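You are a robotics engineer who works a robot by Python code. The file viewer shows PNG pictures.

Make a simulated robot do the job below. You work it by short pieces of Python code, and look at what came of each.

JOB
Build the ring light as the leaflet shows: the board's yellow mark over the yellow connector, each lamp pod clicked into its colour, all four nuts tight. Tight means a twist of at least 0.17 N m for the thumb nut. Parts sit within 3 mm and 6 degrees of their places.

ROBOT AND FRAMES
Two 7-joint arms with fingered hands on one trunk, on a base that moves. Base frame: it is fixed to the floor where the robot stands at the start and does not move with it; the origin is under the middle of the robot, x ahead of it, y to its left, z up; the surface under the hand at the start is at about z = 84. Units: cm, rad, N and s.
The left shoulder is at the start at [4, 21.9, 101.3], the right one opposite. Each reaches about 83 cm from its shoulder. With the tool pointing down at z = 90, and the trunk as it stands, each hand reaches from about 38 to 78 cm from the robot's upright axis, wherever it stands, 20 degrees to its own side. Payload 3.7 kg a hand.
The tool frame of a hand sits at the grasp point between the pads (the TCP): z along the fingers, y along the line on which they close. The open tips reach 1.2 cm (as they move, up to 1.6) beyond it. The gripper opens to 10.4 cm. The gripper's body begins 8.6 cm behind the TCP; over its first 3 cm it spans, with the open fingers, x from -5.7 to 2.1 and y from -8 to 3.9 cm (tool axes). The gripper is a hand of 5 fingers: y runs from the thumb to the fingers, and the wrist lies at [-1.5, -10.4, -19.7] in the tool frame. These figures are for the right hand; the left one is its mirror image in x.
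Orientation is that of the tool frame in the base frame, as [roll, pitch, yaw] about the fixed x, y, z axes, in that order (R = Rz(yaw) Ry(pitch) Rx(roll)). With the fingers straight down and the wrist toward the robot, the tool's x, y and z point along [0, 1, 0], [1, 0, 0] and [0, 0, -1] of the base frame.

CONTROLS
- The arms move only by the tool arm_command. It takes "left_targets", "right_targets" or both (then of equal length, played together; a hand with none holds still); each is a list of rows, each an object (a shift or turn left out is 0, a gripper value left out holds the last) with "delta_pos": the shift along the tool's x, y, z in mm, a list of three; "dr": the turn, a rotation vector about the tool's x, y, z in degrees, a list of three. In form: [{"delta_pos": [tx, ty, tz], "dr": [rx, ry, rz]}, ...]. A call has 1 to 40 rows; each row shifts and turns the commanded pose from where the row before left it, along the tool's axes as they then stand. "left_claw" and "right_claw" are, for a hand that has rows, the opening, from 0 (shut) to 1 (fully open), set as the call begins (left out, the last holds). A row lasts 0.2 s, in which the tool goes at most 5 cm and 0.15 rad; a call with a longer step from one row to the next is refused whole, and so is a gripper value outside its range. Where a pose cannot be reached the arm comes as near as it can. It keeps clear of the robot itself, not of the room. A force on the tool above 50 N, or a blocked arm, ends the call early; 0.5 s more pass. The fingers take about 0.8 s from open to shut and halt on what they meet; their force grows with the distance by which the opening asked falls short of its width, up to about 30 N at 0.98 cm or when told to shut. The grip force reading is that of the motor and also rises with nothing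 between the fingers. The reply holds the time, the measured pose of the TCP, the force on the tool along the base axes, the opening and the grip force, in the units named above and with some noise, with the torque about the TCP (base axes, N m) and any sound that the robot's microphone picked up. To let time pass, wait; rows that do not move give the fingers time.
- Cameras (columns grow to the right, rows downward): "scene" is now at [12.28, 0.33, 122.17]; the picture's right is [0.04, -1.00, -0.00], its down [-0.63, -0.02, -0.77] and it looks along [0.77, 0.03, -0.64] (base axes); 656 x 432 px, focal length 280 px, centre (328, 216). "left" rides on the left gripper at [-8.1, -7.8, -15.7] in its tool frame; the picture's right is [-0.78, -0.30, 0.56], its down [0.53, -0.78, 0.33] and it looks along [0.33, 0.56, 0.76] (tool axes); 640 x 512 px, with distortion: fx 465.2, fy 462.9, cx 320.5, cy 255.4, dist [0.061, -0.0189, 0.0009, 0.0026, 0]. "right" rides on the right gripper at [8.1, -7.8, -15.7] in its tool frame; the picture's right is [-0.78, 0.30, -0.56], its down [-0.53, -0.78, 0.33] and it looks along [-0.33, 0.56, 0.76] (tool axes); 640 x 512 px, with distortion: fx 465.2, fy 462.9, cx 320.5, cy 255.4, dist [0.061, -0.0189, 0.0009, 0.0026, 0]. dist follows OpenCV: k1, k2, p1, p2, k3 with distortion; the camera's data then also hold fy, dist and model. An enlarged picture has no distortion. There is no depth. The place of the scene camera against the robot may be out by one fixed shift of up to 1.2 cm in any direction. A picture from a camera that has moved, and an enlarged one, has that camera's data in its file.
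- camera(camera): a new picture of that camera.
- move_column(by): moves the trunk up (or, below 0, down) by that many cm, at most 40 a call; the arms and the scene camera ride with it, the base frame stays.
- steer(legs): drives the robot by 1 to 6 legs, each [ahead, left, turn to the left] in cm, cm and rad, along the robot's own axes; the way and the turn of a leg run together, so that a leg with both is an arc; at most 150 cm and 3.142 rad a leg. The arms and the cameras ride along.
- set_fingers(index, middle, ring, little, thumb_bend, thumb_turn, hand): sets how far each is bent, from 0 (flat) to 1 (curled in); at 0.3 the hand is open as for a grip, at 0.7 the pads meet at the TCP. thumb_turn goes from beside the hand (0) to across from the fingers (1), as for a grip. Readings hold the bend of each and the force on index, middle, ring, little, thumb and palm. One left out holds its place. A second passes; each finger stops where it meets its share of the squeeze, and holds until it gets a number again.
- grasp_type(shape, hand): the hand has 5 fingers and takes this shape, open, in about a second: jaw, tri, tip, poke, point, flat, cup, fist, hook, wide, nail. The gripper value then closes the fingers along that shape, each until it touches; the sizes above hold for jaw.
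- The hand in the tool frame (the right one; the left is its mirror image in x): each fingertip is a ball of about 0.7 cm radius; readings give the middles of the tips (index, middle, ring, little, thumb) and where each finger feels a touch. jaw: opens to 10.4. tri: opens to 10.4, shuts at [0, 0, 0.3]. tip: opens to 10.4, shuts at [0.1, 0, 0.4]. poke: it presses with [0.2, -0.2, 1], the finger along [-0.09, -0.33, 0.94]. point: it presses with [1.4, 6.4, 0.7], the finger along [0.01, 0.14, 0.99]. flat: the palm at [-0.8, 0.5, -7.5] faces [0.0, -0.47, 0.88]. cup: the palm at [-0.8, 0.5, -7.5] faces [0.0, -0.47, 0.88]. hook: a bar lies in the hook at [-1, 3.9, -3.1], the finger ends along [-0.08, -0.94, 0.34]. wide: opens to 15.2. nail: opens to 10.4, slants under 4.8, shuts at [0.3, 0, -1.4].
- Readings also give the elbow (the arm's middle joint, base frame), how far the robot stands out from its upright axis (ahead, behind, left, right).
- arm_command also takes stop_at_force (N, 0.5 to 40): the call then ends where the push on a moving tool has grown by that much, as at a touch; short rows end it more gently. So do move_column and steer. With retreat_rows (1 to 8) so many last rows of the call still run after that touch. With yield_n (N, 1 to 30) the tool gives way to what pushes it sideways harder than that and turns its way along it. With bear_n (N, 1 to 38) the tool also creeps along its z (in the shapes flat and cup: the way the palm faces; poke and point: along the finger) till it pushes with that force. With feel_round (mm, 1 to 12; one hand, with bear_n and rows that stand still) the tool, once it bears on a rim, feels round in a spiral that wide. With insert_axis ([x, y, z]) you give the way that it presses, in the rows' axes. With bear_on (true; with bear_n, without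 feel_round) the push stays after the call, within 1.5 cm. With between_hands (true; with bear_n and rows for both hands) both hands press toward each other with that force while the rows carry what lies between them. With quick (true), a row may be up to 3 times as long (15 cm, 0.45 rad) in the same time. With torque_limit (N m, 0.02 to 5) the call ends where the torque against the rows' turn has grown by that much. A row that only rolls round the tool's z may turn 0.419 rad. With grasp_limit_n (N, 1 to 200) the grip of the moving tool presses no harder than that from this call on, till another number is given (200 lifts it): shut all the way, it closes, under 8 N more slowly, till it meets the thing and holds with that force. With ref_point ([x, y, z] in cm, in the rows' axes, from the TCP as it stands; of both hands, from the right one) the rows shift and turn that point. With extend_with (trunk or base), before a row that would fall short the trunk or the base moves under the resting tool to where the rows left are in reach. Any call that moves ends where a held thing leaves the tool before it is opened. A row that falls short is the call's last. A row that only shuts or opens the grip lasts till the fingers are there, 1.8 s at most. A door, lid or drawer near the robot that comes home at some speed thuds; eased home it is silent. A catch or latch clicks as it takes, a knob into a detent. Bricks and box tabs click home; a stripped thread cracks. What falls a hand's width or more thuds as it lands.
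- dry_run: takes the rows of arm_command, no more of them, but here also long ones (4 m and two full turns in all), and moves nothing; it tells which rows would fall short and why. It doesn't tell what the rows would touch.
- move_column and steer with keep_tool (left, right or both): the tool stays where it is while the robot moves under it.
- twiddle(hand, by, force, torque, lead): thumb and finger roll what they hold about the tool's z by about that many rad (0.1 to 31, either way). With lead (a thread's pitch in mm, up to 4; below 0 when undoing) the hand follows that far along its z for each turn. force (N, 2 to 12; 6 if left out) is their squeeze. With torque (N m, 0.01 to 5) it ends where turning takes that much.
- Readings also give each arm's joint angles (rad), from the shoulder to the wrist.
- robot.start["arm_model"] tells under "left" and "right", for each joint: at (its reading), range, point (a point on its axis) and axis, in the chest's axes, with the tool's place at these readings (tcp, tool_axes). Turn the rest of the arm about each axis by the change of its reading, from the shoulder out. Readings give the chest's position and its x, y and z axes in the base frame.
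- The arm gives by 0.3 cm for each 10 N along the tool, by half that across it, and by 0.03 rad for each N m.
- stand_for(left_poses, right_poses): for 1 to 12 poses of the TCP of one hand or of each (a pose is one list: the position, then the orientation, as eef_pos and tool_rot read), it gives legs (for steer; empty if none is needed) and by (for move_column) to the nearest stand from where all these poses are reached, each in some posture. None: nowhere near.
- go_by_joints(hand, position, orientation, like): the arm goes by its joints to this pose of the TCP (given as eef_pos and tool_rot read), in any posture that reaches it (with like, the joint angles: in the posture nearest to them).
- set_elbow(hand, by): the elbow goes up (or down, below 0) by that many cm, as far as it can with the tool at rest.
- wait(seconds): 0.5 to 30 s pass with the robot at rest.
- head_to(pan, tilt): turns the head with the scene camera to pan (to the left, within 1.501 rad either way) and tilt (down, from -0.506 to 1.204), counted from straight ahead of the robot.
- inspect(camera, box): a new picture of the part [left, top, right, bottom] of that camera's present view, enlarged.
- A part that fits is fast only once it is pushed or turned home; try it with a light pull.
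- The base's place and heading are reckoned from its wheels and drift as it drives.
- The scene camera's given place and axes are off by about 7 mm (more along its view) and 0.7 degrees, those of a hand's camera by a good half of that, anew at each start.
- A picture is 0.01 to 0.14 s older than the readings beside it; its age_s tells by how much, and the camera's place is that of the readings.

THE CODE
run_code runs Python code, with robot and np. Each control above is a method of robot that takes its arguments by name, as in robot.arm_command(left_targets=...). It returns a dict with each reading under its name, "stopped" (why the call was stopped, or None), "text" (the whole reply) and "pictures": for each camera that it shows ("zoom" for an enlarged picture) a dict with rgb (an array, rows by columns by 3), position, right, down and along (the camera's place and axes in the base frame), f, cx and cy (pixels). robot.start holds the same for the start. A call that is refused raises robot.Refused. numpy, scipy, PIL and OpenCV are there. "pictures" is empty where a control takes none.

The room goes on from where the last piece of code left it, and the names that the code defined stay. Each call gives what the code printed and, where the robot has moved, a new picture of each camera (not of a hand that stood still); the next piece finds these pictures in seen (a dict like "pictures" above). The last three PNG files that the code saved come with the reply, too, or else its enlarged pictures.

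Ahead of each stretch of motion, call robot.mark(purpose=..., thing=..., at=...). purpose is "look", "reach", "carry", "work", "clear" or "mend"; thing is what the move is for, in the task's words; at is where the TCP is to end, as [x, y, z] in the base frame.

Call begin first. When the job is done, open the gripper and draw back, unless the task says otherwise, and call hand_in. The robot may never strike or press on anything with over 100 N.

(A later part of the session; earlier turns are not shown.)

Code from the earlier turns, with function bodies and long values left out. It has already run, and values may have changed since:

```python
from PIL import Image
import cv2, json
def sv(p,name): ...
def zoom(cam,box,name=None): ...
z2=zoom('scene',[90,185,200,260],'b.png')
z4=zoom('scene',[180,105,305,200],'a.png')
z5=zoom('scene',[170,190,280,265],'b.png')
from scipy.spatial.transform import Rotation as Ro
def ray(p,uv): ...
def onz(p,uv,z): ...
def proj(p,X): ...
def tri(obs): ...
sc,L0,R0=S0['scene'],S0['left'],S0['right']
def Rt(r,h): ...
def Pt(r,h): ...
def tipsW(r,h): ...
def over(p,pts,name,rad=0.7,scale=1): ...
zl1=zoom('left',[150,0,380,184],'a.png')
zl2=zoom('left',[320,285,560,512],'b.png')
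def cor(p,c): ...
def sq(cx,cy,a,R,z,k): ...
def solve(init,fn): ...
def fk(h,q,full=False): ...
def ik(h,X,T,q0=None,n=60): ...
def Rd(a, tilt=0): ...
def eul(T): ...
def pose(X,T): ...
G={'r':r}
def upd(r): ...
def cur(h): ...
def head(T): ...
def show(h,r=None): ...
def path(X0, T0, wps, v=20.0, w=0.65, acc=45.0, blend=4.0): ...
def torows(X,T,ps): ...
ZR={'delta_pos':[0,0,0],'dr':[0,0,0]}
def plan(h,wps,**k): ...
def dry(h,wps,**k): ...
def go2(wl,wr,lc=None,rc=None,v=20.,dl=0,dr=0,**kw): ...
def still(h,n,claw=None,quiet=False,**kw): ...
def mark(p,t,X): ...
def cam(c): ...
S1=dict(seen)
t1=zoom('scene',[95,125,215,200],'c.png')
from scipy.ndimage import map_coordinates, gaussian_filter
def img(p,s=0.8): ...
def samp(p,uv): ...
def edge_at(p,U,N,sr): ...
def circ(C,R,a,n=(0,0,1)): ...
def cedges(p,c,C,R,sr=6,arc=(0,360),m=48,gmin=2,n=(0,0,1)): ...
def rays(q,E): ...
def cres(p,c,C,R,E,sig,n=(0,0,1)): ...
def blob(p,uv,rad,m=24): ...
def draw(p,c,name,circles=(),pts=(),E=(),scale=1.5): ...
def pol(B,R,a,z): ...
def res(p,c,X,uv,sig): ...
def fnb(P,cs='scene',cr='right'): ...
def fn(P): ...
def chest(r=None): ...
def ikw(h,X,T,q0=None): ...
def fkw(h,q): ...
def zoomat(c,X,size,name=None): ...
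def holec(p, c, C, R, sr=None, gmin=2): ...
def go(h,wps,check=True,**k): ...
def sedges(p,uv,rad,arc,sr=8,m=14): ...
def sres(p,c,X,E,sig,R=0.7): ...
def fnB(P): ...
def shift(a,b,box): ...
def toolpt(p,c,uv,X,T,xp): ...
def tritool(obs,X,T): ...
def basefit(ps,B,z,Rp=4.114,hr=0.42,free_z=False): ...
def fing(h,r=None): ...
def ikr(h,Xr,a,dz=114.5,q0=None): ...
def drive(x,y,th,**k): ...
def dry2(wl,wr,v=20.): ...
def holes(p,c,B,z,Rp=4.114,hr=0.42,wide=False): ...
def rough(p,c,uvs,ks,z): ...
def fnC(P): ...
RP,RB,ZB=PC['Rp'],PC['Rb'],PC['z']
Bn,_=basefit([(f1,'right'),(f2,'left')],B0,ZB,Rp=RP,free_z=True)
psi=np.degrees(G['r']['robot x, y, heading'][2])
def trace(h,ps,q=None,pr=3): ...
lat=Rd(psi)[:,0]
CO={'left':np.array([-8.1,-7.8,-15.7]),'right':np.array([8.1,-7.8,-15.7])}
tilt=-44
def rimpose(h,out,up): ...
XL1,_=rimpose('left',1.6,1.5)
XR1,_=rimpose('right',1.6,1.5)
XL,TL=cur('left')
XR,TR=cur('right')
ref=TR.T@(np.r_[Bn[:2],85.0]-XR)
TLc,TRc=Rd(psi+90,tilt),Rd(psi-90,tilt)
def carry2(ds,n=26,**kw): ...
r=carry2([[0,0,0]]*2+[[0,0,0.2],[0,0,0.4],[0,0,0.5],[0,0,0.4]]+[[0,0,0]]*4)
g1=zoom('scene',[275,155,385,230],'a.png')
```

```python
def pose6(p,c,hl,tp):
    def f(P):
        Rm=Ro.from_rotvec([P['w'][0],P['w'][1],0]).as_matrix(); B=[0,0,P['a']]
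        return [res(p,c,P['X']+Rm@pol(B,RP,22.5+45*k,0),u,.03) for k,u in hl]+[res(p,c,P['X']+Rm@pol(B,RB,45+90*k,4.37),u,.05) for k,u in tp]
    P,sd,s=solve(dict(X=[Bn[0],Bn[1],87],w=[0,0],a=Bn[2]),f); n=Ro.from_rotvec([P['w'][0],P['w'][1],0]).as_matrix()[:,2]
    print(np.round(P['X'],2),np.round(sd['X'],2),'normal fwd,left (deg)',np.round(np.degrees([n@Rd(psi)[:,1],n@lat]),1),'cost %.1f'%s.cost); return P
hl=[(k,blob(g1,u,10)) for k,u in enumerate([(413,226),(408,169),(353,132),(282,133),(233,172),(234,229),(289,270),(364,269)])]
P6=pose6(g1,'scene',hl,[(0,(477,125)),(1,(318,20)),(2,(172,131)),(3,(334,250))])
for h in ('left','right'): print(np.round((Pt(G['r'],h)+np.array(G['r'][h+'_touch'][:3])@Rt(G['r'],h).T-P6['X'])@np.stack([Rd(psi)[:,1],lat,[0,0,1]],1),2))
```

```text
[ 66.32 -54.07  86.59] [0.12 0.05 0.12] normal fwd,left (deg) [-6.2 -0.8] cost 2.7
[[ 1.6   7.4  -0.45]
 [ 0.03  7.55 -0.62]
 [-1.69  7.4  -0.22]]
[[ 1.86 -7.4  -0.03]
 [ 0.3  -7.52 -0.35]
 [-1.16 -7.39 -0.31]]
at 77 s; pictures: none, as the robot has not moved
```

```python
def track(P,name=None):
    p=zoomat('scene',P['X']+[0,0,1],21,name); q=cor(p,'scene')
    Rm=Ro.from_rotvec([P['w'][0],P['w'][1],0]).as_matrix(); U=proj(q,[P['X']+Rm@pol([0,0,P['a']],RP,22.5+45*k,0) for k in range(8)])
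    g=gaussian_filter(p['rgb'].astype(float).sum(2),3); best=None
    for dx in range(-30,31,2):
        for dy in range(-30,31,2):
            v=map_coordinates(g,[U[:,1]+dy,U[:,0]+dx],order=1,mode='nearest').sum()
            if best is None or v<best[0]: best=(v,dx,dy)
    rad=0.42*p['f']/np.linalg.norm(P['X']-q['position'])*0.9
    hl=[(k,blob(p,U[k]+best[1:],rad)) for k in range(8)]
    Pn=pose6(p,'scene',hl,[])
    for h in ('left','right'):
        t=[a for a in G['r'][h+'_touch'][:3] if a]; Rm=Ro.from_rotvec([Pn['w'][0],Pn['w'][1],0]).as_matrix()
        print(h,'contact depth',np.round(((Pt(G['r'],h)+np.array(t)@Rt(G['r'],h).T-Pn['X'])@Rm)[:,2],2))
    return Pn
mark('carry','base',cur('right')[0]+[0,0,1.2])
r=carry2([[0,0,0.3],[0,0,0.5],[0,0,0.4]]+[[0,0,0]]*5,n=30)
P6['X']=P6['X']+[0,0,1.1]; P7=track(P6,'a.png')
```

```text
t 79.5 left [ 68.44 -51.84  91.75] hd 69.0 z-ax [-0.243 -0.605 -0.759] F [10.0, 27.8, -4.1] M [0.99, -0.4, -0.25] gap 15.08 ff [7.8, 11.3, 11.5, 0.0, 0.0, 0.1] stop None
    ["left joints allow a turn about the tool's z of: [1.92, -0.175]", "right joints allow a turn about the tool's z of: [0.175, -1.92]"]
  tipz [87.52 87.24 87.84] [[-0.59, 6.17, 0.3], [0.94, 6.48, 0.42], [2.42, 6.51, 0.46], None, None]
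t 79.5 right [ 66.16 -57.15  92.04] hd -112.6 z-ax [ 0.254  0.602 -0.757] F [-10.4, -27.5, -3.5] M [-1.03, 0.34, 0.26] gap 15.52 ff [16.7, 13.3, 0.1, 0.0, 0.0, 0.0] stop None
    ["left joints allow a turn about the tool's z of: [1.92, -0.175]", "right joints allow a turn about the tool's z of: [0.175, -1.92]"]
  tipz [87.74 87.38 88.15] [[-0.03, 6.41, 0.18], [-1.45, 6.73, 0.4], None, None, None]
[ 66.01 -53.99  87.55] [0.17 0.07 0.17] normal fwd,left (deg) [-12.5  -0.6] cost 0.0
left contact depth [-0.55 -0.49 -0.2 ]
right contact depth [-0.03 -0.09]
at 80 s; pictures: scene, right, left, a.png
```

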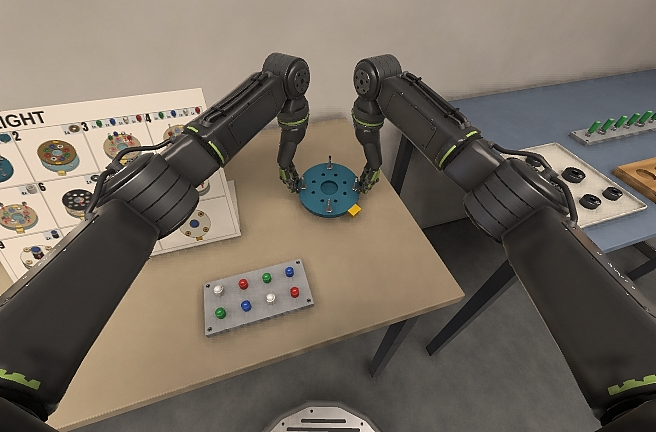

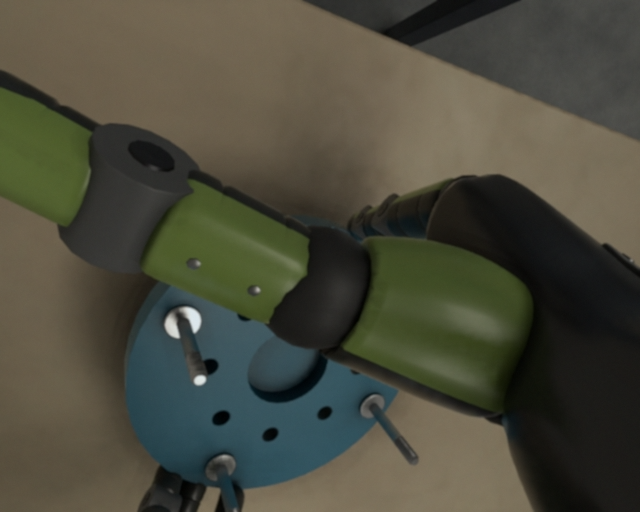

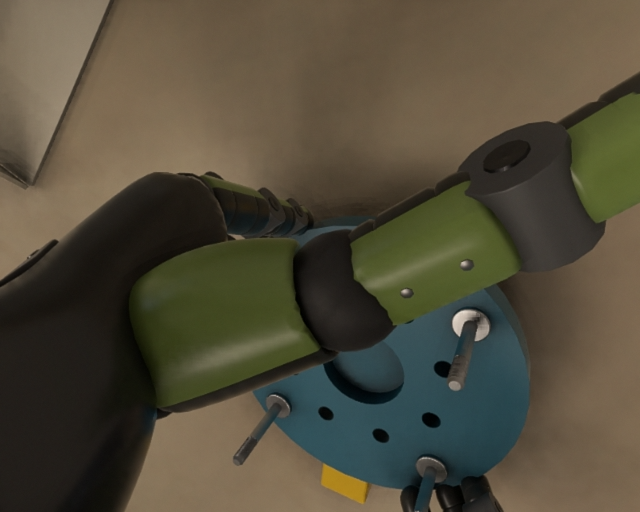

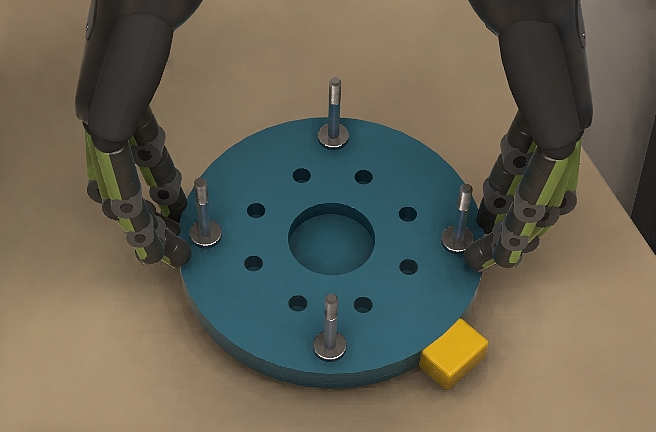

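```python
mark('mend','base',cur('right')[0]-[0,0,2.6])
r=carry2([[0,0,-0.4],[0,0,-0.7],[0,0,-0.7],[0,0,-0.45],[0,0,-0.25],[0,0,-0.1]],n=22)
g2=zoom('scene',[275,155,385,230],'a.png')
```

```text
t 81.2 left [ 68.42 -51.76  90.01] hd 68.7 z-ax [-0.241 -0.602 -0.761] F [9.4, 19.2, 11.9] M [1.44, -0.38, -0.24] gap 15.08 ff [6.8, 10.1, 13.8, 0.0, 0.0, 0.1] stop None
    ["left joints allow a turn about the tool's z of: [1.92, -0.175]", "right joints allow a turn about the tool's z of: [0.175, -1.745]"]
  tipz [85.92 85.62 86.29] [[-0.58, 6.1, 0.61], [0.61, 6.29, 0.52], [2.6, 6.11, 0.61], None, None]
t 81.2 right [ 66.08 -57.14  90.2 ] hd -112.1 z-ax [ 0.25   0.603 -0.757] F [-5.0, -20.3, 12.8] M [-1.27, 0.8, 0.43] gap 15.12 ff [6.1, 12.9, 12.6, 0.1, 0.0, 0.0] stop None
    ["left joints allow a turn about the tool's z of: [1.92, -0.175]", "right joints allow a turn about the tool's z of: [0.175, -1.745]"]
  tipz [86.37 85.55 86.22] [[-0.51, 6.01, 0.67], [-1.3, 6.81, 0.28], [-2.9, 6.33, 0.76], None, None]
at 81 s; pictures: scene, right, left, a.png
```

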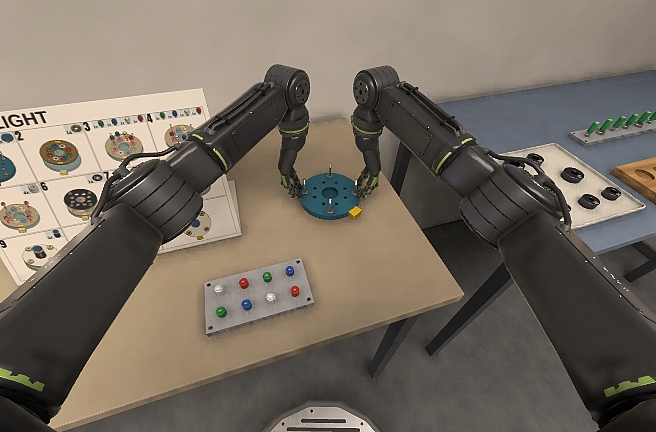

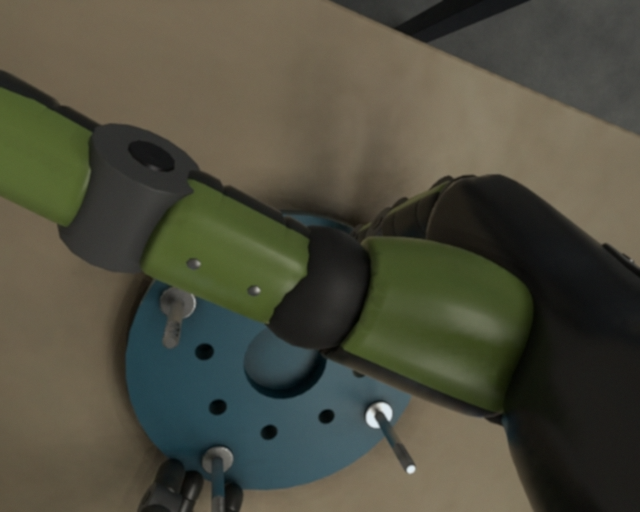

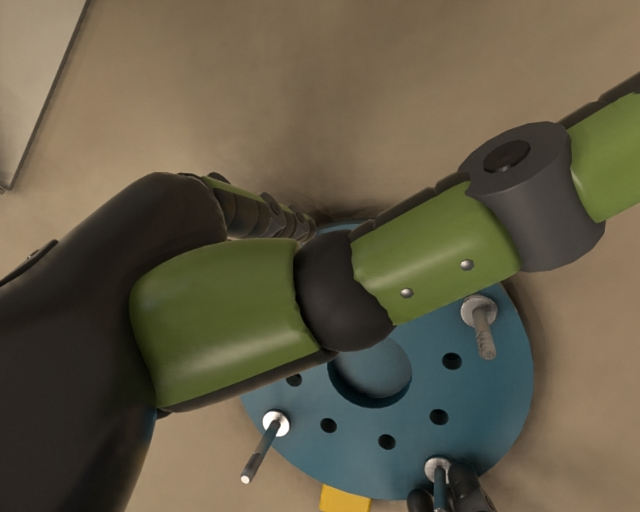

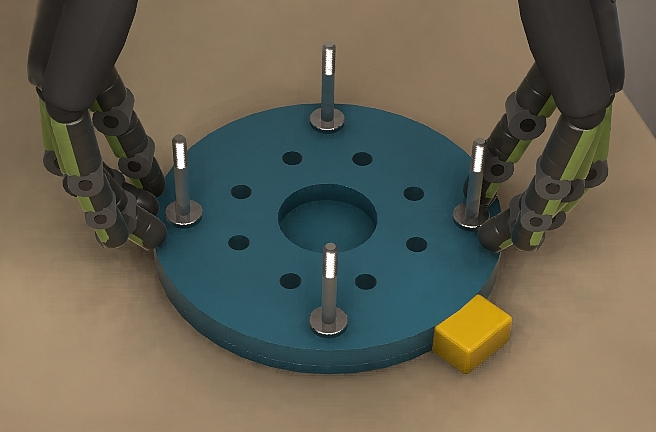

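```python
q=cor(t1,'scene')
NUT=[onz(q,u,86.0) for u in [(462,155),(511,242),(298,197),(162,240)]]
SPC=[onz(q,u,85.6) for u in [(442,239),(210,305),(166,178)]]+[onz(cor(zl1,'left'),(547,151),85.6)]
print(np.round(NUT,1),np.round(SPC,1)); print('knob',onz(cor(zl1,'left'),(333,61),91))
q1=cor(S1['scene'],'scene')
print('tray corners',[np.round(onz(q,u,85.2),1) for u in [(22,347),(133,156)]],[np.round(onz(cor(zl1,'left'),u,85.2),1) for u in [(460,10),(607,148)]])
print('leaflet',[np.round(onz(q1,u,84.3),1) for u in [(211,251),(414,265)]],tri([(q1,(198,95)),(cor(sc,'scene'),(302,56))]),tri([(q1,(439,107)),(cor(sc,'scene'),(504.5,65))]))
def ikst(h,stand,X,a,q0=None,tl=0):
    x,y,th,z=stand; A=Ro.from_euler('z',th,degrees=True).as_matrix(); c=np.array([x,y,z])
    q0=[1.2,0.5,-1.15,1.5,1.1,-1.15,0.3] if q0 is None else q0
    q,e,m,pts=ik(h,A.T@(np.array(X,float)-c),A.T@Rd(a,tl),q0,n=40); return q,e,m,pts@A.T+c
def rng(h,stand,X,angs=range(-150,121,15),mm=0.12):
    ok=[a for a in angs for q,e,m,pts in [ikst(h,stand,X,a)] if e<0.1 and m>mm and q[3]>0.35]
    return (ok[0],ok[-1],len(ok)) if ok else None
for stand in [(19,-8,-35,114.5),(22,-8,-35,114.5),(22,-10,-45,114.5)]:
    print(stand)
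    for nm,X in [('nut0',NUT[0]),('nut3',NUT[3]),('sp2',SPC[2]),('sp3',SPC[3]),('board',[52,36,86]),('white',[52,24,86]),('black',[70,29,86]),('b far',[64,-52,91]),('b right',[56.5,-55,91]),('b near',[53,-47,91])]:
        print('  ',nm,rng('left',stand,X))
```

```text
[[96.  27.7 86. ]
 [89.1 22.8 86. ]
 [92.3 34.5 86. ]
 [88.8 39.6 86. ]] [[89.7 26.6 85.6]
 [84.6 35.5 85.6]
 [94.1 42.3 85.6]
 [88.4 13.8 85.6]]
knob [94.858 18.834 91.   ]
tray corners [array([82. , 43.1, 85.2]), array([96.4, 45.3, 85.2])] [array([101.1,  14.1,  85.2]), array([86.7, 11.9, 85.2])]
leaflet [array([64. , 10.1, 84.3]), array([ 61.5, -32.3,  84.3])] (array([ 79.435,   8.94 , 110.429]), [0.0, 0.0]) (array([ 77.389, -33.18 , 110.132]), [0.07, 0.07])
(19, -8, -35, 114.5)
   nut0 (-30, 75, 8)
   nut3 (-30, 105, 10)
   sp2 (15, 60, 4)
   sp3 (-105, 105, 15)
   board (-150, -45, 5)
   white (-150, -60, 5)
   black (-150, 105, 17)
   b far (-105, -30, 6)
   b right (-105, -45, 5)
   b near (-150, -15, 10)
(22, -8, -35, 114.5)
   nut0 (-45, 90, 10)
   nut3 (-30, 105, 10)
   sp2 (0, 90, 7)
   sp3 (-120, 105, 16)
   board (-150, -60, 4)
   white (-150, -60, 6)
   black (-150, 90, 17)
   b far (-105, -30, 6)
   b right (-105, -45, 5)
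   b near (-150, -15, 10)
(22, -10, -45, 114.5)
   nut0 (-30, 90, 9)
   nut3 (-30, 90, 9)
   sp2 (0, 90, 7)
   sp3 (-120, 90, 15)
   board (-150, 90, 8)
   white (-105, -60, 4)
   black (-150, 90, 12)
   b far (-135, 15, 11)
   b right (-150, 0, 11)
   b near (-150, 30, 13)
at 81 s; pictures: none, as the robot has not moved
```

```python
fw=Rd(psi)[:,1]
def rel2(dl,dr,**kw):
    rl=[{'delta_pos':[float(a) for a in TLc.T@np.array(d,float)*10]} for d in dl]; rr=[{'delta_pos':[float(a) for a in TRc.T@np.array(d,float)*10]} for d in dr]
    r=upd(robot.arm_command(left_targets=rl,right_targets=rr,**kw))
    for h in ('left','right'): show(h); tw=tipsW(r,h); print(np.round(tw[:,2],2),np.round(np.linalg.norm(tw[:,:2]-Bn[:2],axis=1),2))
up=np.array([0,0,1.])
mark('mend','base',cur('right')[0]-1.5*lat)
rel2([0.5*lat+0.2*up,1.0*lat+0.1*up,0.8*lat,0.3*lat+0.3*fw,0.6*fw,0.4*fw],[-0.5*lat+0.2*up,-1.0*lat+0.1*up,-0.8*lat,-0.3*lat+0.3*fw,0.6*fw,0.4*fw])
g3=zoom('scene',[275,155,385,230],'a.png')
Bn,_=basefit([(g3,'scene')],rough(g2,'scene',[(470,215),(327,120),(184,213),(329,319)],range(4),85.98),ZB,Rp=RP)
for h in ('left','right'): tw=tipsW(G['r'],h); print(np.round((tw-np.r_[Bn[:2],0])@np.stack([fw,lat,up],1),2)[:3])
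```

```text
t 82.9 left [ 69.94 -50.88  89.98] hd 68.5 z-ax [-0.256 -0.636 -0.728] F [0.6, 4.5, -0.3] M [0.2, -0.03, -0.01] gap 14.77 ff [0.1, 5.6, 0.0, 0.0, 0.0, 0.0] stop None
    ["left joints allow a turn about the tool's z of: [1.92, -0.175]", "right joints allow a turn about the tool's z of: [0.175, -1.92]"]
[86.   86.31 85.9  87.49 98.54] [ 8.46  7.91  8.63  9.96 15.21]
t 82.9 right [ 66.46 -59.03  90.04] hd -112.4 z-ax [ 0.258  0.637 -0.726] F [-3.4, -5.4, 1.6] M [-0.32, 0.22, 0.06] gap 14.96 ff [0.1, 7.9, 0.0, 0.0, 0.0, 0.0] stop None
    ["left joints allow a turn about the tool's z of: [1.92, -0.175]", "right joints allow a turn about the tool's z of: [0.175, -1.92]"]
[86.39 86.04 86.01 87.59 98.56] [ 7.88  8.27  8.72  9.97 15.06]
n 8 cost 0.1 [ 66.016 -54.183] -156.0 z 85.68
[[ 2.9   8.14 86.  ]
 [ 1.66  7.92 86.31]
 [-0.32  8.8  85.9 ]]
[[ 2.04 -7.45 86.39]
 [ 0.73 -8.06 86.04]
 [-0.59 -8.52 86.01]]
at 83 s; pictures: scene, right, left, a.png
```

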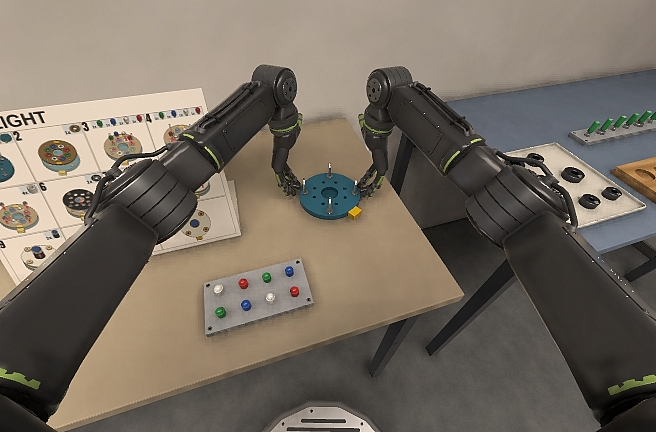

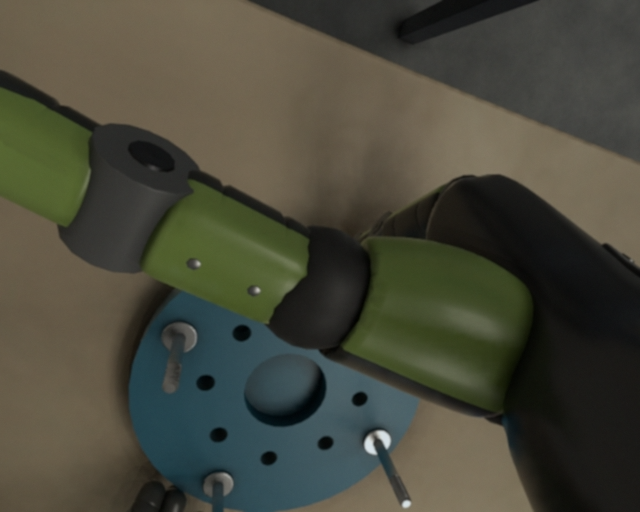

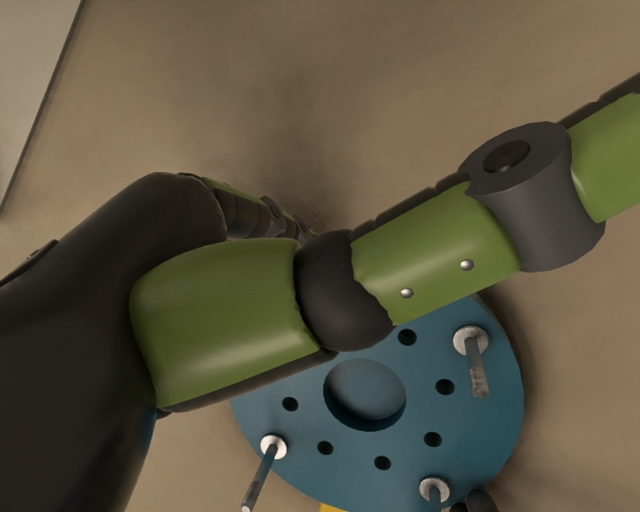

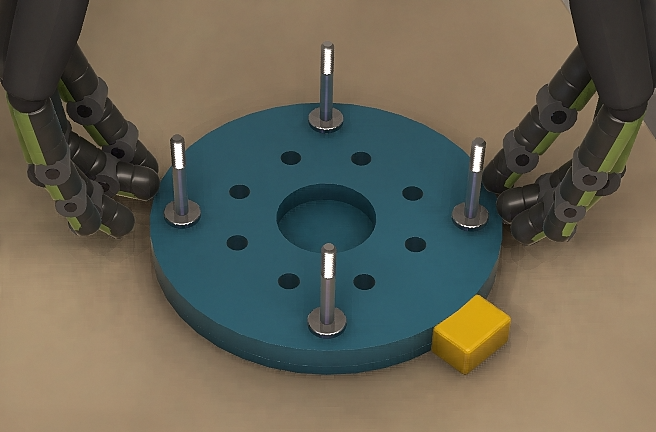

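```python
for h in ('left','right'): fing(h)
rel2([0.5*lat,0.6*lat-0.1*up,0.2*lat-0.3*up,-0.25*up],[-0.5*lat,-0.6*lat-0.1*up,-0.2*lat-0.25*up+0.2*fw,-0.2*up+0.3*fw])
for h in ('left','right'): fing(h)
```

```text
tips [[-0.54, 5.35, 0.42], [0.7, 4.98, 0.35], [2.67, 5.92, 0.04], [4.43, 5.65, -1.88], [-10.84, -3.63, -8.4]] 
  touch [None, [0.75, 5.21, 0.92], None, None, None] bend [0.34, 0.36, 0.3, 0.3, 0.22, 0.05] gf 2.9
  tips [[-0.17, 4.78, 0.51], [-1.48, 5.47, 0.34], [-2.8, 5.83, 0.05], [-4.41, 5.49, -1.8], [10.78, -3.62, -8.35]] 
  touch [None, [-1.81, 5.48, 1.01], None, None, None] bend [0.36, 0.33, 0.3, 0.31, 0.22, 0.03] gf 4.2
t 84.2 left [ 70.38 -49.85  89.17] hd 68.3 z-ax [-0.257 -0.643 -0.722] F [-0.2, 0.0, 0.4] M [0.01, 0.02, -0.01] gap 14.77 ff [0.0, 0.0, 0.1, 0.0, 0.1, 0.0] stop None
    ["left joints allow a turn about the tool's z of: [2.793, -0.175]", "right joints allow a turn about the tool's z of: [0.175, -2.793]"]
[85.16 85.7  85.05 86.62 97.73] [ 9.68  8.9   9.89 11.2  15.97]
t 84.2 right [ 66.71 -60.08  89.45] hd -112.1 z-ax [ 0.264  0.645 -0.717] F [0.1, -1.1, 0.4] M [-0.01, 0.04, 0.05] gap 14.94 ff [0.0, 1.1, 0.0, 0.0, 0.0, 0.0] stop None
    ["left joints allow a turn about the tool's z of: [2.793, -0.175]", "right joints allow a turn about the tool's z of: [0.175, -2.793]"]
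[85.87 85.92 85.35 86.91 97.98] [ 8.67  8.19  9.35 10.5  16.02]
  tips [[-0.54, 5.35, 0.42], [0.75, 4.64, 0.36], [2.67, 5.92, 0.04], [4.43, 5.65, -1.88], [-10.84, -3.63, -8.4]] 
  touch None bend [0.34, 0.39, 0.3, 0.3, 0.22, 0.05] gf 0.0
  tips [[-0.08, 4.65, 0.47], [-1.35, 4.5, 0.55], [-2.8, 5.83, 0.05], [-4.41, 5.49, -1.8], [10.78, -3.62, -8.35]] 
  touch [None, [-1.35, 4.49, 0.86], None, None, None] bend [0.37, 0.4, 0.3, 0.31, 0.22, 0.03] gf 0.7
at 84 s; pictures: scene, right, left
```

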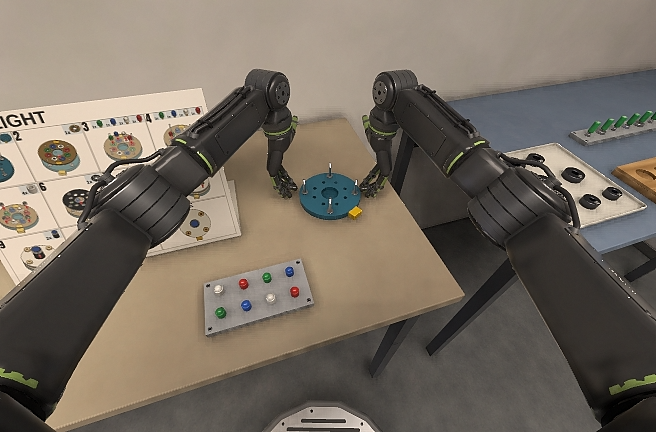

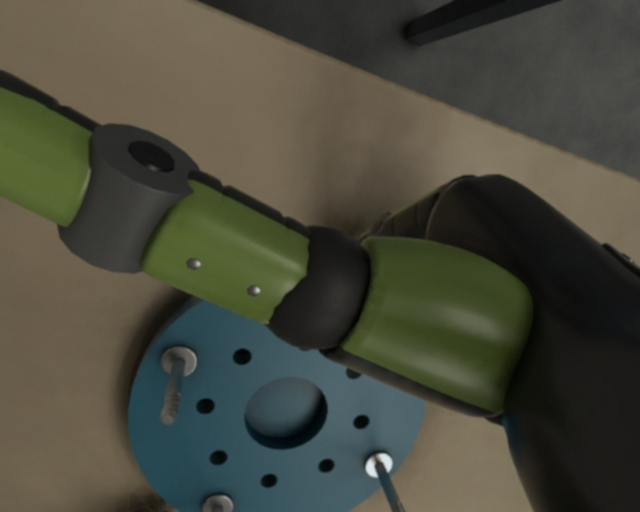

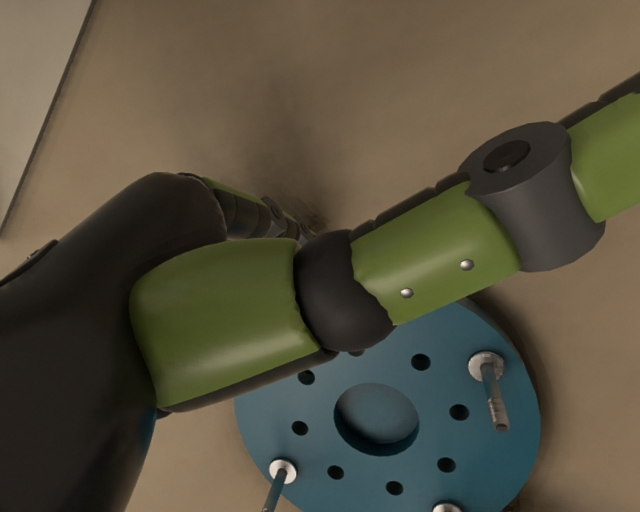

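```python
for h in ('right','left'):
    r=upd(robot.set_fingers(hand=h,index=0.3,middle=0.3))
for h in ('left','right'): fing(h); tw=tipsW(r,h); print(np.round((tw-np.r_[Bn[:2],0])@np.stack([fw,lat,up],1),2)[:3])
```

```text
tips [[-0.58, 5.8, 0.33], [1.15, 5.91, 0.41], [2.67, 5.92, 0.04], [4.43, 5.65, -1.88], [-10.84, -3.63, -8.4]] 
  touch None bend [0.31, 0.3, 0.3, 0.3, 0.22, 0.05] gf 0.1
[[ 2.96  9.63 84.91]
 [ 1.23  9.65 84.77]
 [-0.29  9.9  85.04]]
  tips [[0.56, 5.86, 0.23], [-1.04, 5.88, 0.45], [-2.76, 5.89, 0.01], [-4.41, 5.49, -1.8], [10.78, -3.62, -8.35]] 
  touch None bend [0.3, 0.3, 0.3, 0.31, 0.22, 0.03] gf 0.0
[[ 3.41 -9.22 85.18]
 [ 1.81 -9.08 85.01]
 [ 0.09 -9.39 85.31]]
at 87 s; pictures: scene
```

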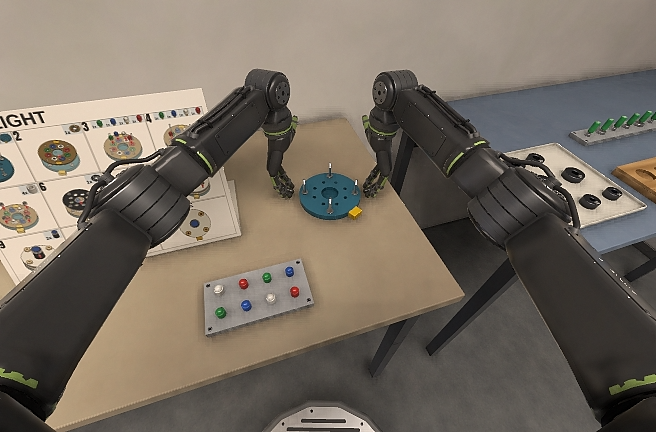

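```python
d=np.array([58-Bn[0],-48-Bn[1],0])
mark('carry','base',cur('right')[0]+d+1.2*lat)
rel2([-0.5*lat+0.2*up,-0.7*lat+0.15*fw,-0.4*lat+0.15*fw],[0.4*lat,0.5*lat,0.25*lat-0.1*fw])
w=np.array([0.3,0.7,1,1,1,1,1,1,0.7,0.3]); w/=w.sum()
r=carry2([[0,0,0]]*2+[d*a for a in w],n=9)
g4=zoom('scene',[250,170,380,265],'a.png')
```

```text
t 88.6 left [ 69.94 -51.44  89.34] hd 68.2 z-ax [-0.257 -0.64  -0.724] F [1.6, 2.0, 0.3] M [0.05, -0.08, 0.0] gap 14.94 ff [0.0, 2.0, 0.1, 0.0, 0.1, 0.0] stop None
    ["left joints allow a turn about the tool's z of: [1.92, -0.175]", "right joints allow a turn about the tool's z of: [0.175, -1.745]"]
[85.07 85.06 85.23 86.81 97.92] [ 8.66  8.22  8.27  9.57 15.26]
t 88.6 right [ 67.07 -58.97  89.44] hd -111.8 z-ax [ 0.264  0.644 -0.718] F [-0.2, -2.0, -0.4] M [-0.03, 0.04, 0.05] gap 14.91 ff [0.1, 1.6, 0.0, 0.0, 0.0, 0.1] stop None
    ["left joints allow a turn about the tool's z of: [1.92, -0.175]", "right joints allow a turn about the tool's z of: [0.175, -1.745]"]
[85.2  85.02 85.32 86.89 98.  ] [ 8.76  8.14  8.26  9.38 15.34]
t 91.5 left [ 61.72 -45.49  89.46] hd 68.2 z-ax [-0.255 -0.631 -0.733] F [1.8, 8.7, -0.9] M [0.33, -0.09, -0.07] gap 14.95 ff [0.0, 7.5, 0.9, 0.1, 0.1, 0.0] stop None
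    ["left joints allow a turn about the tool's z of: [1.92, -0.873]", "right joints allow a turn about the tool's z of: [1.047, -1.92]"]
  tipz [85.24 85.02 85.42] [None, [1.5, 5.86, 0.58], [2.5, 5.75, 0.23], None, None]
t 91.5 right [ 59.19 -52.4   89.31] hd -112.1 z-ax [ 0.261  0.636 -0.726] F [-4.4, -5.6, -0.3] M [-0.17, 0.15, 0.02] gap 14.9 ff [0.0, 6.2, 0.0, 0.1, 0.1, 0.1] stop None
    ["left joints allow a turn about the tool's z of: [1.92, -0.873]", "right joints allow a turn about the tool's z of: [1.047, -1.92]"]
  tipz [85.12 85.1  85.25] [None, [-0.67, 5.51, 0.6], None, None, None]
at 92 s; pictures: scene, right, left, a.png
```

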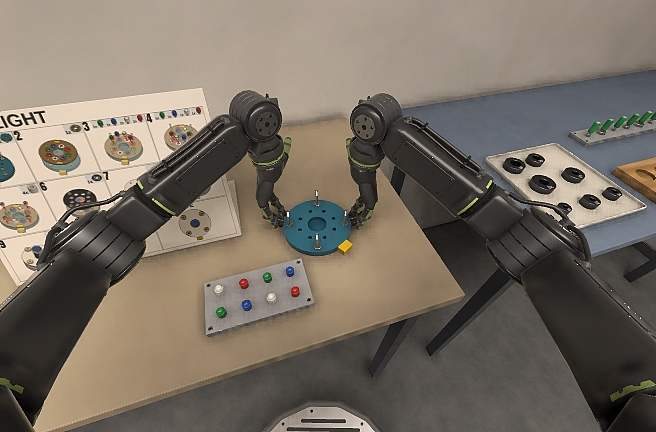

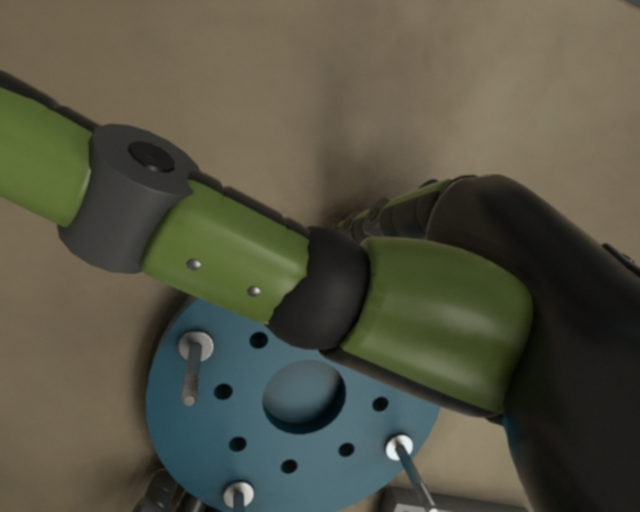

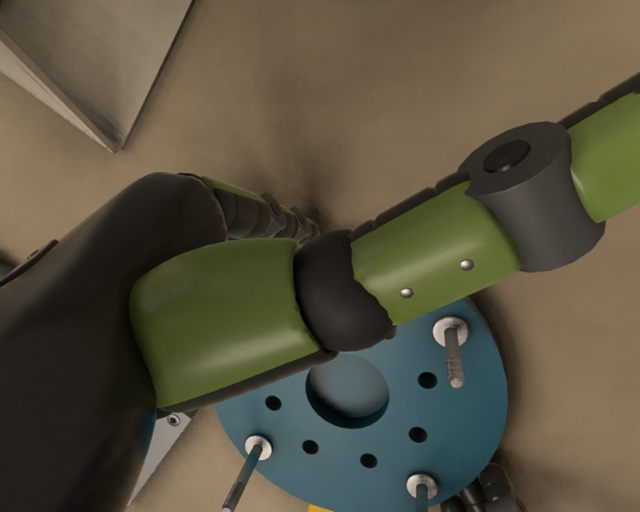

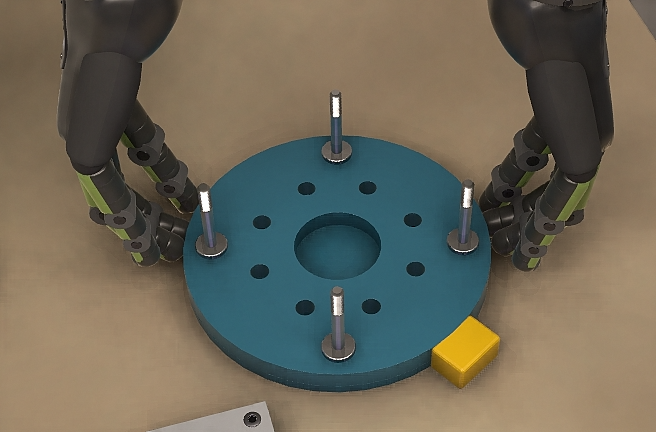

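```python
Bw,_=basefit([(g4,'scene')],rough(g4,'scene',[(462,240),(337,153),(211,246),(338,347)],range(4),85.98),ZB,Rp=RP)
def topview(p,c,C,z,half=10,px=500):
    q=cor(p,c); g=np.linspace(half,-half,px); XX,YY=np.meshgrid(C[0]+g,C[1]+g,indexing='ij')
    U=proj(q,np.stack([XX.ravel(),YY.ravel(),np.full(XX.size,z)],1)).reshape(px,px,2).astype(np.float32)-0.5
    return cv2.remap(p['rgb'],U[...,0],U[...,1],cv2.INTER_CUBIC)
Cw=[51.5,21.6]
Image.fromarray(np.hstack([topview(z5,'scene',Cw,85.5),topview(zl2,'left',Cw,85.5),topview(S1['scene'],'scene',Cw,85.5)])).save('a.png')
Image.fromarray(np.hstack([topview(z2,'scene',[52.5,38.7],85.8),topview(z4,'scene',[70.3,29.2],85.8),topview(L0,'left',[70.3,29.2],85.8)])).save('b.png')
print(tri([(cor(z5,'scene'),(340,222)),(cor(zl2,'left'),(290,243))]))
```

```text
n 8 cost 0.1 [ 57.74  -47.819] -154.1 z 85.68
(array([52.043, 21.729, 84.3  ]), [0.07, 0.07])
at 92 s; pictures: a.png, b.png
```

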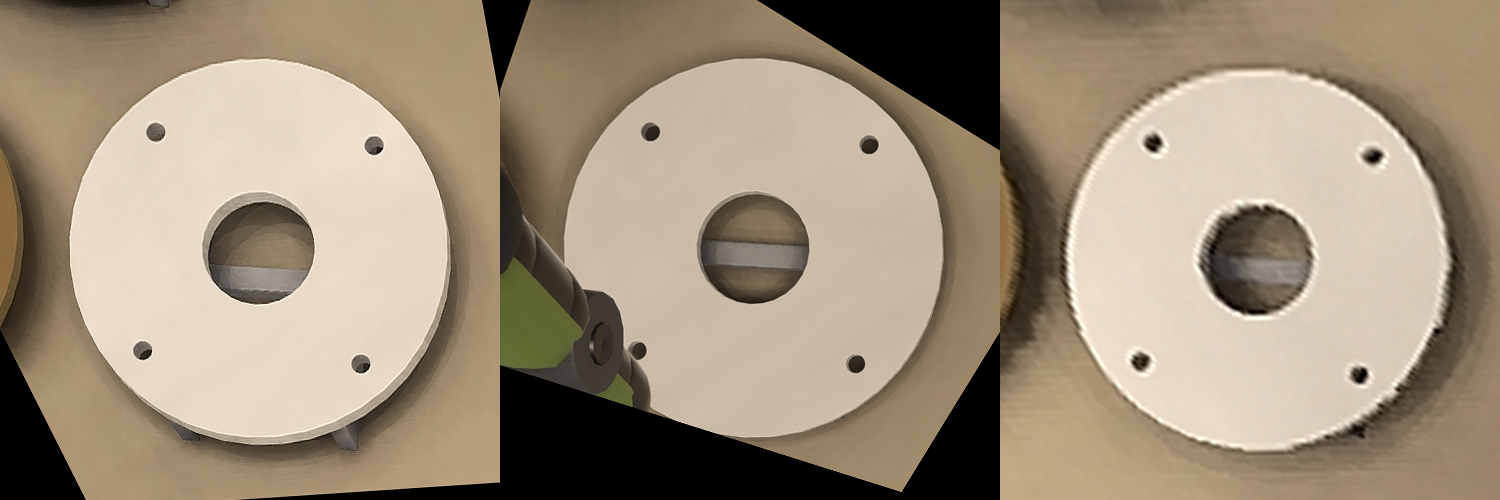

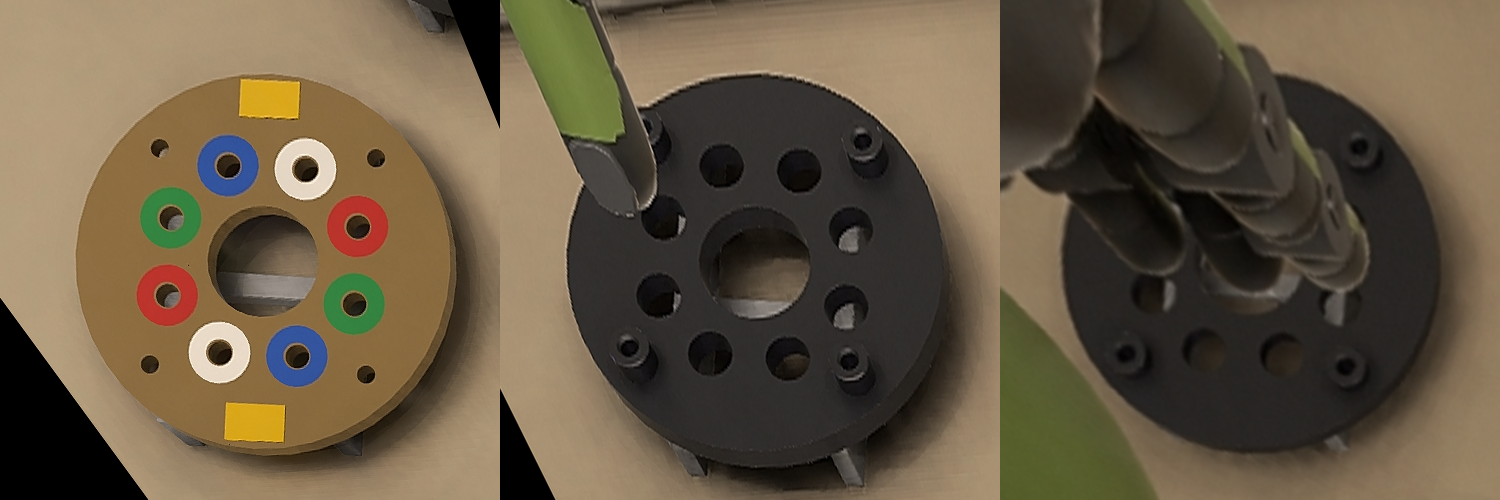

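```python
LF=np.array([[64,10.1,84.3],[61.5,-32.3,84.3],[77.4,-33.2,110.2],[79.4,8.9,110.4]])
LB=np.array([[94.8,7.8,84.3],[93.2,-34.1,84.3],LF[2],LF[3]])
def _grid(Q):
    a,b=np.meshgrid(np.linspace(0,1,44),np.linspace(0,1,32)); a=a.ravel()[:,None]; b=b.ravel()[:,None]
    return (Q[0]*(1-a)+Q[1]*a)*(1-b)+(Q[3]*(1-a)+Q[2]*a)*b
from scipy.spatial import cKDTree
LT=cKDTree(np.r_[_grid(LF),_grid(LB)])
def clear(h,X,T,pts):
    s=1 if h=='right' else -1
    fore=np.linspace(pts[3],pts[5],8); hand=X+np.array([[s*a,b,c] for a,b,c in [(0,0,0),(0,3.5,-2),(-4.5,3,-3),(-4.5,3,-9),(1,3,-8),(0,-5,-3),(0,-5,-9),(-4,-5,-13)]])@T.T
    return [round(float(v),1) for v in (LT.query(pts[3])[0]-8,LT.query(fore[1:])[0].min()-5.5,LT.query(hand)[0].min()-1.8,LT.query(X+T@CO[h])[0]-3.5)]
def sim(h,stand,X0,T0,wps,q=None,pr=3,**k):
    x,y,th,z=stand; A=Ro.from_euler('z',th,degrees=True).as_matrix(); c=np.array([x,y,z]); q=[1.2,0.5,-1.15,1.5,1.1,-1.15,0.3] if q is None else q
    ps=[(np.array(X0,float),T0)]+path(X0,T0,wps,**k)
    for i,(X,T) in enumerate(ps):
        q,e,m,pts=ik(h,A.T@(X-c),A.T@T,q,n=30 if i==0 else 14); pts=pts@A.T+c
        if i%pr==0 or i==len(ps)-1 or e>0.1: print(i,np.round(X),'%4.0f'%head(T),np.round(q,2),'e%.1f m%.2f'%(e,m),'elb',np.round(pts[3]),clear(h,X,T,pts))
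    return q
M=(18.7,-5.7,-45,121)
q=sim('left',M,[60,-20,106],Rd(-65),[(np.array([60,8,103.]),Rd(-85)),(np.array([52.2,33.9,94]),Rd(-93)),(np.array([52.2,33.9,86]),Rd(-93))],blend=10)
print(); q=sim('left',M,[51.2,16.7,86],Rd(-94),[(np.array([52,16,97.]),Rd(-94)),(np.array([58,-10,99.]),Rd(-80)),(np.array([59.8,-52,97]),Rd(-64)),(np.array([59.8,-52,88]),Rd(-64))],q,blend=10)
print(); q=sim('left',M,[94.1,42.3,85],Rd(30),[(np.array([92,41,96.]),Rd(30)),(np.array([70,27,101.]),Rd(-40)),(np.array([60,0,102.]),Rd(-75)),(np.array([56,-53.6,95]),Rd(-75)),(np.array([56,-53.6,88]),Rd(-75))],q,blend=10)
```

```text
0 [ 60. -20. 106.]  -65 [ 1.29  1.13 -1.06  2.37  1.19 -1.41  0.85] e0.0 m0.14 elb [ 67.  16. 118.] [8.2, 11.1, 8.3, 27.1]
3 [ 60. -13. 105.]  -70 [ 1.23  1.5  -1.04  2.5   1.36 -1.16  0.61] e0.0 m0.02 elb [ 62.  27. 121.] [18.8, 17.7, 8.3, 26.7]
4 [ 60.  -9. 105.]  -73 [ 1.19  1.72 -1.05  2.51  1.49 -1.    0.39] e0.6 m0.00 elb [ 58.  31. 123.] [25.6, 19.2, 8.3, 26.4]
5 [ 60.  -5. 104.]  -76 [ 1.18  1.93 -1.11  2.51  1.66 -0.87  0.11] e0.9 m0.00 elb [ 53.  34. 125.] [32.0, 18.6, 8.3, 26.2]
6 [ 60.  -1. 104.]  -79 [ 1.21  2.11 -1.21  2.51  1.85 -0.82 -0.22] e0.0 m0.00 elb [ 47.  37. 127.] [37.2, 18.5, 8.3, 25.9]
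9 [ 59.  11. 102.]  -86 [ 1.45  2.46 -1.53  2.37  2.13 -1.06 -0.97] e0.0 m0.11 elb [ 36.  39. 124.] [45.3, 20.5, 9.0, 26.6]
11 [57. 18. 99.]  -88 [ 0.72  2.57 -1.64  2.23  2.86 -0.79 -1.99] e0.5 m0.00 elb [ 38.  33. 140.] [47.9, 24.5, 11.1, 29.9]
12 [56. 22. 98.]  -89 [ 0.75  2.57 -1.75  2.15  2.86 -0.86 -2.12] e0.5 m0.00 elb [ 38.  33. 139.] [48.2, 27.0, 13.3, 32.1]
15 [53. 32. 93.]  -93 [ 1.05  2.56 -2.02  1.82  2.64 -1.1  -2.27] e0.0 m0.00 elb [ 34.  36. 133.] [49.3, 34.8, 21.0, 38.8]
18 [52. 34. 86.]  -93 [ 1.4   2.56 -2.16  1.68  2.36 -1.16 -2.18] e0.0 m0.00 elb [ 32.  38. 124.] [47.8, 34.2, 20.6, 37.6]

0 [51. 17. 86.]  -94 [ 1.23  2.42 -2.2   2.25  2.21 -0.6  -1.77] e0.0 m0.15 elb [ 37.  38. 128.] [45.5, 21.0, 8.5, 26.9]
3 [52. 16. 93.]  -94 [ 1.12  2.56 -1.91  2.36  2.29 -0.76 -1.68] e0.0 m0.01 elb [ 34.  37. 131.] [49.1, 23.2, 11.4, 29.4]
6 [54.  6. 98.]  -89 [ 1.    2.39 -1.55  2.51  2.17 -0.56 -1.07] e2.6 m0.00 elb [ 40.  36. 133.] [44.8, 19.0, 10.7, 27.1]
7 [55.  2. 98.]  -87 [ 0.87  2.26 -1.38  2.51  2.02 -0.45 -0.77] e4.3 m0.00 elb [ 45.  35. 133.] [40.9, 16.9, 9.9, 26.4]
8 [56. -1. 98.]  -85 [ 0.65  2.15 -1.12  2.51  1.78 -0.36 -0.35] e4.9 m0.00 elb [ 50.  33. 134.] [36.6, 15.7, 9.0, 25.9]
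9 [57. -5. 99.]  -83 [ 0.48  2.01 -0.85  2.51  1.44 -0.43  0.14] e4.3 m0.00 elb [ 55.  31. 132.] [31.9, 15.5, 8.3, 25.4]
10 [57. -9. 99.]  -81 [ 0.43  1.77 -0.66  2.51  1.26 -0.69  0.4 ] e2.7 m0.00 elb [ 59.  30. 126.] [25.5, 15.9, 7.6, 24.9]
11 [ 58. -13.  99.]  -79 [ 0.43  1.45 -0.51  2.51  1.16 -1.03  0.48] e0.3 m0.00 elb [ 62.  27. 117.] [17.8, 15.7, 6.9, 24.5]
12 [ 58. -17.  99.]  -77 [ 0.53  1.16 -0.53  2.45  1.07 -1.29  0.49] e0.0 m0.06 elb [ 63.  21. 110.] [10.5, 11.6, 6.4, 24.1]
15 [ 59. -28.  98.]  -73 [ 0.85  0.74 -0.83  2.16  0.85 -1.48  0.59] e0.0 m0.35 elb [ 65.   8. 106.] [2.2, 6.3, 5.0, 23.2]
18 [ 59. -40.  98.]  -69 [ 1.05  0.44 -1.01  1.76  0.75 -1.43  0.65] e0.0 m0.58 elb [ 64.  -3. 107.] [3.3, 7.3, 8.4, 22.6]
21 [ 60. -51.  95.]  -64 [ 1.18  0.13 -1.12  1.22  0.68 -1.25  0.64] e0.0 m0.53 elb [ 59. -12. 110.] [7.9, 10.9, 15.5, 25.0]
24 [ 60. -52.  88.]  -64 [ 1.1   0.08 -1.19  1.07  0.64 -1.08  0.64] e0.0 m0.49 elb [ 58. -13. 107.] [8.1, 10.6, 14.0, 22.6]

0 [94. 42. 85.]   30 [-0.23  1.15  0.63  0.66  0.83 -0.84  0.33] e0.0 m0.62 elb [ 57.  29. 109.] [18.8, 19.3, 29.8, 20.1]
3 [93. 41. 92.]   30 [-0.5   1.12  0.98  0.98  0.75 -1.08  0.42] e0.0 m0.65 elb [ 54.  31. 110.] [22.6, 21.4, 28.7, 19.6]
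6 [87. 38. 97.]   16 [-0.55  0.93  1.29  1.38  0.76 -1.35  0.15] e0.0 m0.60 elb [ 50.  32. 106.] [24.3, 22.6, 26.0, 15.9]
9 [81. 34. 99.]   -6 [-0.57  0.78  1.45  1.64  0.97 -1.53 -0.2 ] e0.0 m0.47 elb [ 46.  32. 103.] [25.5, 24.5, 21.9, 16.0]
12 [ 74.  29. 100.]  -28 [-0.65  0.68  1.54  1.84  1.25 -1.67 -0.42] e0.0 m0.33 elb [ 42.  32. 102.] [27.9, 25.7, 15.9, 19.9]
15 [ 68.  21. 101.]  -47 [-0.73  0.62  1.52  2.09  1.48 -1.72 -0.46] e0.0 m0.29 elb [ 39.  33. 103.] [30.0, 23.7, 8.4, 22.3]
18 [ 64.  10. 102.]  -62 [-0.72  0.67  1.35  2.37  1.56 -1.66 -0.31] e0.0 m0.14 elb [ 41.  33. 103.] [29.1, 19.4, 4.1, 23.1]
21 [ 61.  -1. 102.]  -75 [-0.6   0.92  0.98  2.51  1.5  -1.5  -0.07] e0.4 m0.00 elb [ 49.  32. 106.] [24.7, 17.1, 6.6, 24.5]
22 [ 60.  -5. 101.]  -75 [-0.53  1.07  0.78  2.51  1.41 -1.39  0.1 ] e1.5 m0.00 elb [ 53.  31. 108.] [22.7, 16.7, 6.9, 24.8]
23 [ 59.  -9. 101.]  -75 [-0.41  1.27  0.53  2.51  1.31 -1.23  0.3 ] e1.4 m0.00 elb [ 57.  30. 113.] [20.9, 16.4, 6.9, 24.8]
24 [ 59. -13. 100.]  -75 [-0.32  1.78  0.19  2.51  1.18 -0.78  0.67] e0.0 m0.00 elb [ 62.  26. 127.] [21.8, 17.6, 6.7, 24.6]
27 [ 58. -24.  99.]  -75 [-0.88  2.35  0.64  2.29  0.95 -0.6   1.26] e0.0 m0.22 elb [ 66.   9. 135.] [19.9, 17.1, 6.1, 24.1]
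30 [ 57. -36.  97.]  -75 [-1.15  2.57  0.94  1.94  1.07 -0.67  1.19] e3.3 m0.00 elb [ 66.   0. 131.] [16.4, 16.0, 7.3, 23.5]
31 [ 57. -40.  97.]  -75 [-1.15  2.57  0.97  1.84  1.1  -0.65  1.17] e9.8 m0.00 elb [ 66.   0. 131.] [16.4, 14.7, 9.8, 23.5]
32 [ 57. -44.  96.]  -75 [-1.15  2.57  0.99  1.75  1.12 -0.63  1.16] e16.2 m0.00 elb [ 66.   0. 131.] [16.5, 13.5, 12.7, 24.0]
33 [ 56. -48.  96.]  -75 [-1.15  2.57  1.    1.66  1.13 -0.61  1.15] e22.6 m0.00 elb [ 66.   0. 131.] [16.5, 12.5, 14.6, 24.9]
34 [ 56. -51.  94.]  -75 [-1.15  2.57  1.    1.59  1.12 -0.58  1.18] e29.1 m0.00 elb [ 66.   0. 131.] [16.5, 11.6, 16.9, 26.0]
35 [ 56. -54.  91.]  -75 [-1.15  2.57  0.97  1.56  1.03 -0.54  1.27] e34.6 m0.00 elb [ 66.   0. 131.] [16.4, 10.2, 17.9, 26.0]
36 [ 56. -54.  89.]  -75 [-1.15  2.57  0.93  1.56  0.94 -0.51  1.37] e36.8 m0.00 elb [ 66.   0. 131.] [16.4, 9.2, 17.2, 24.8]
37 [ 56. -54.  88.]  -75 [-1.15  2.57  0.91  1.56  0.9  -0.5   1.41] e37.5 m0.00 elb [ 66.   0. 131.] [16.3, 8.8, 17.0, 24.5]
at 92 s; pictures: none, as the robot has not moved
```

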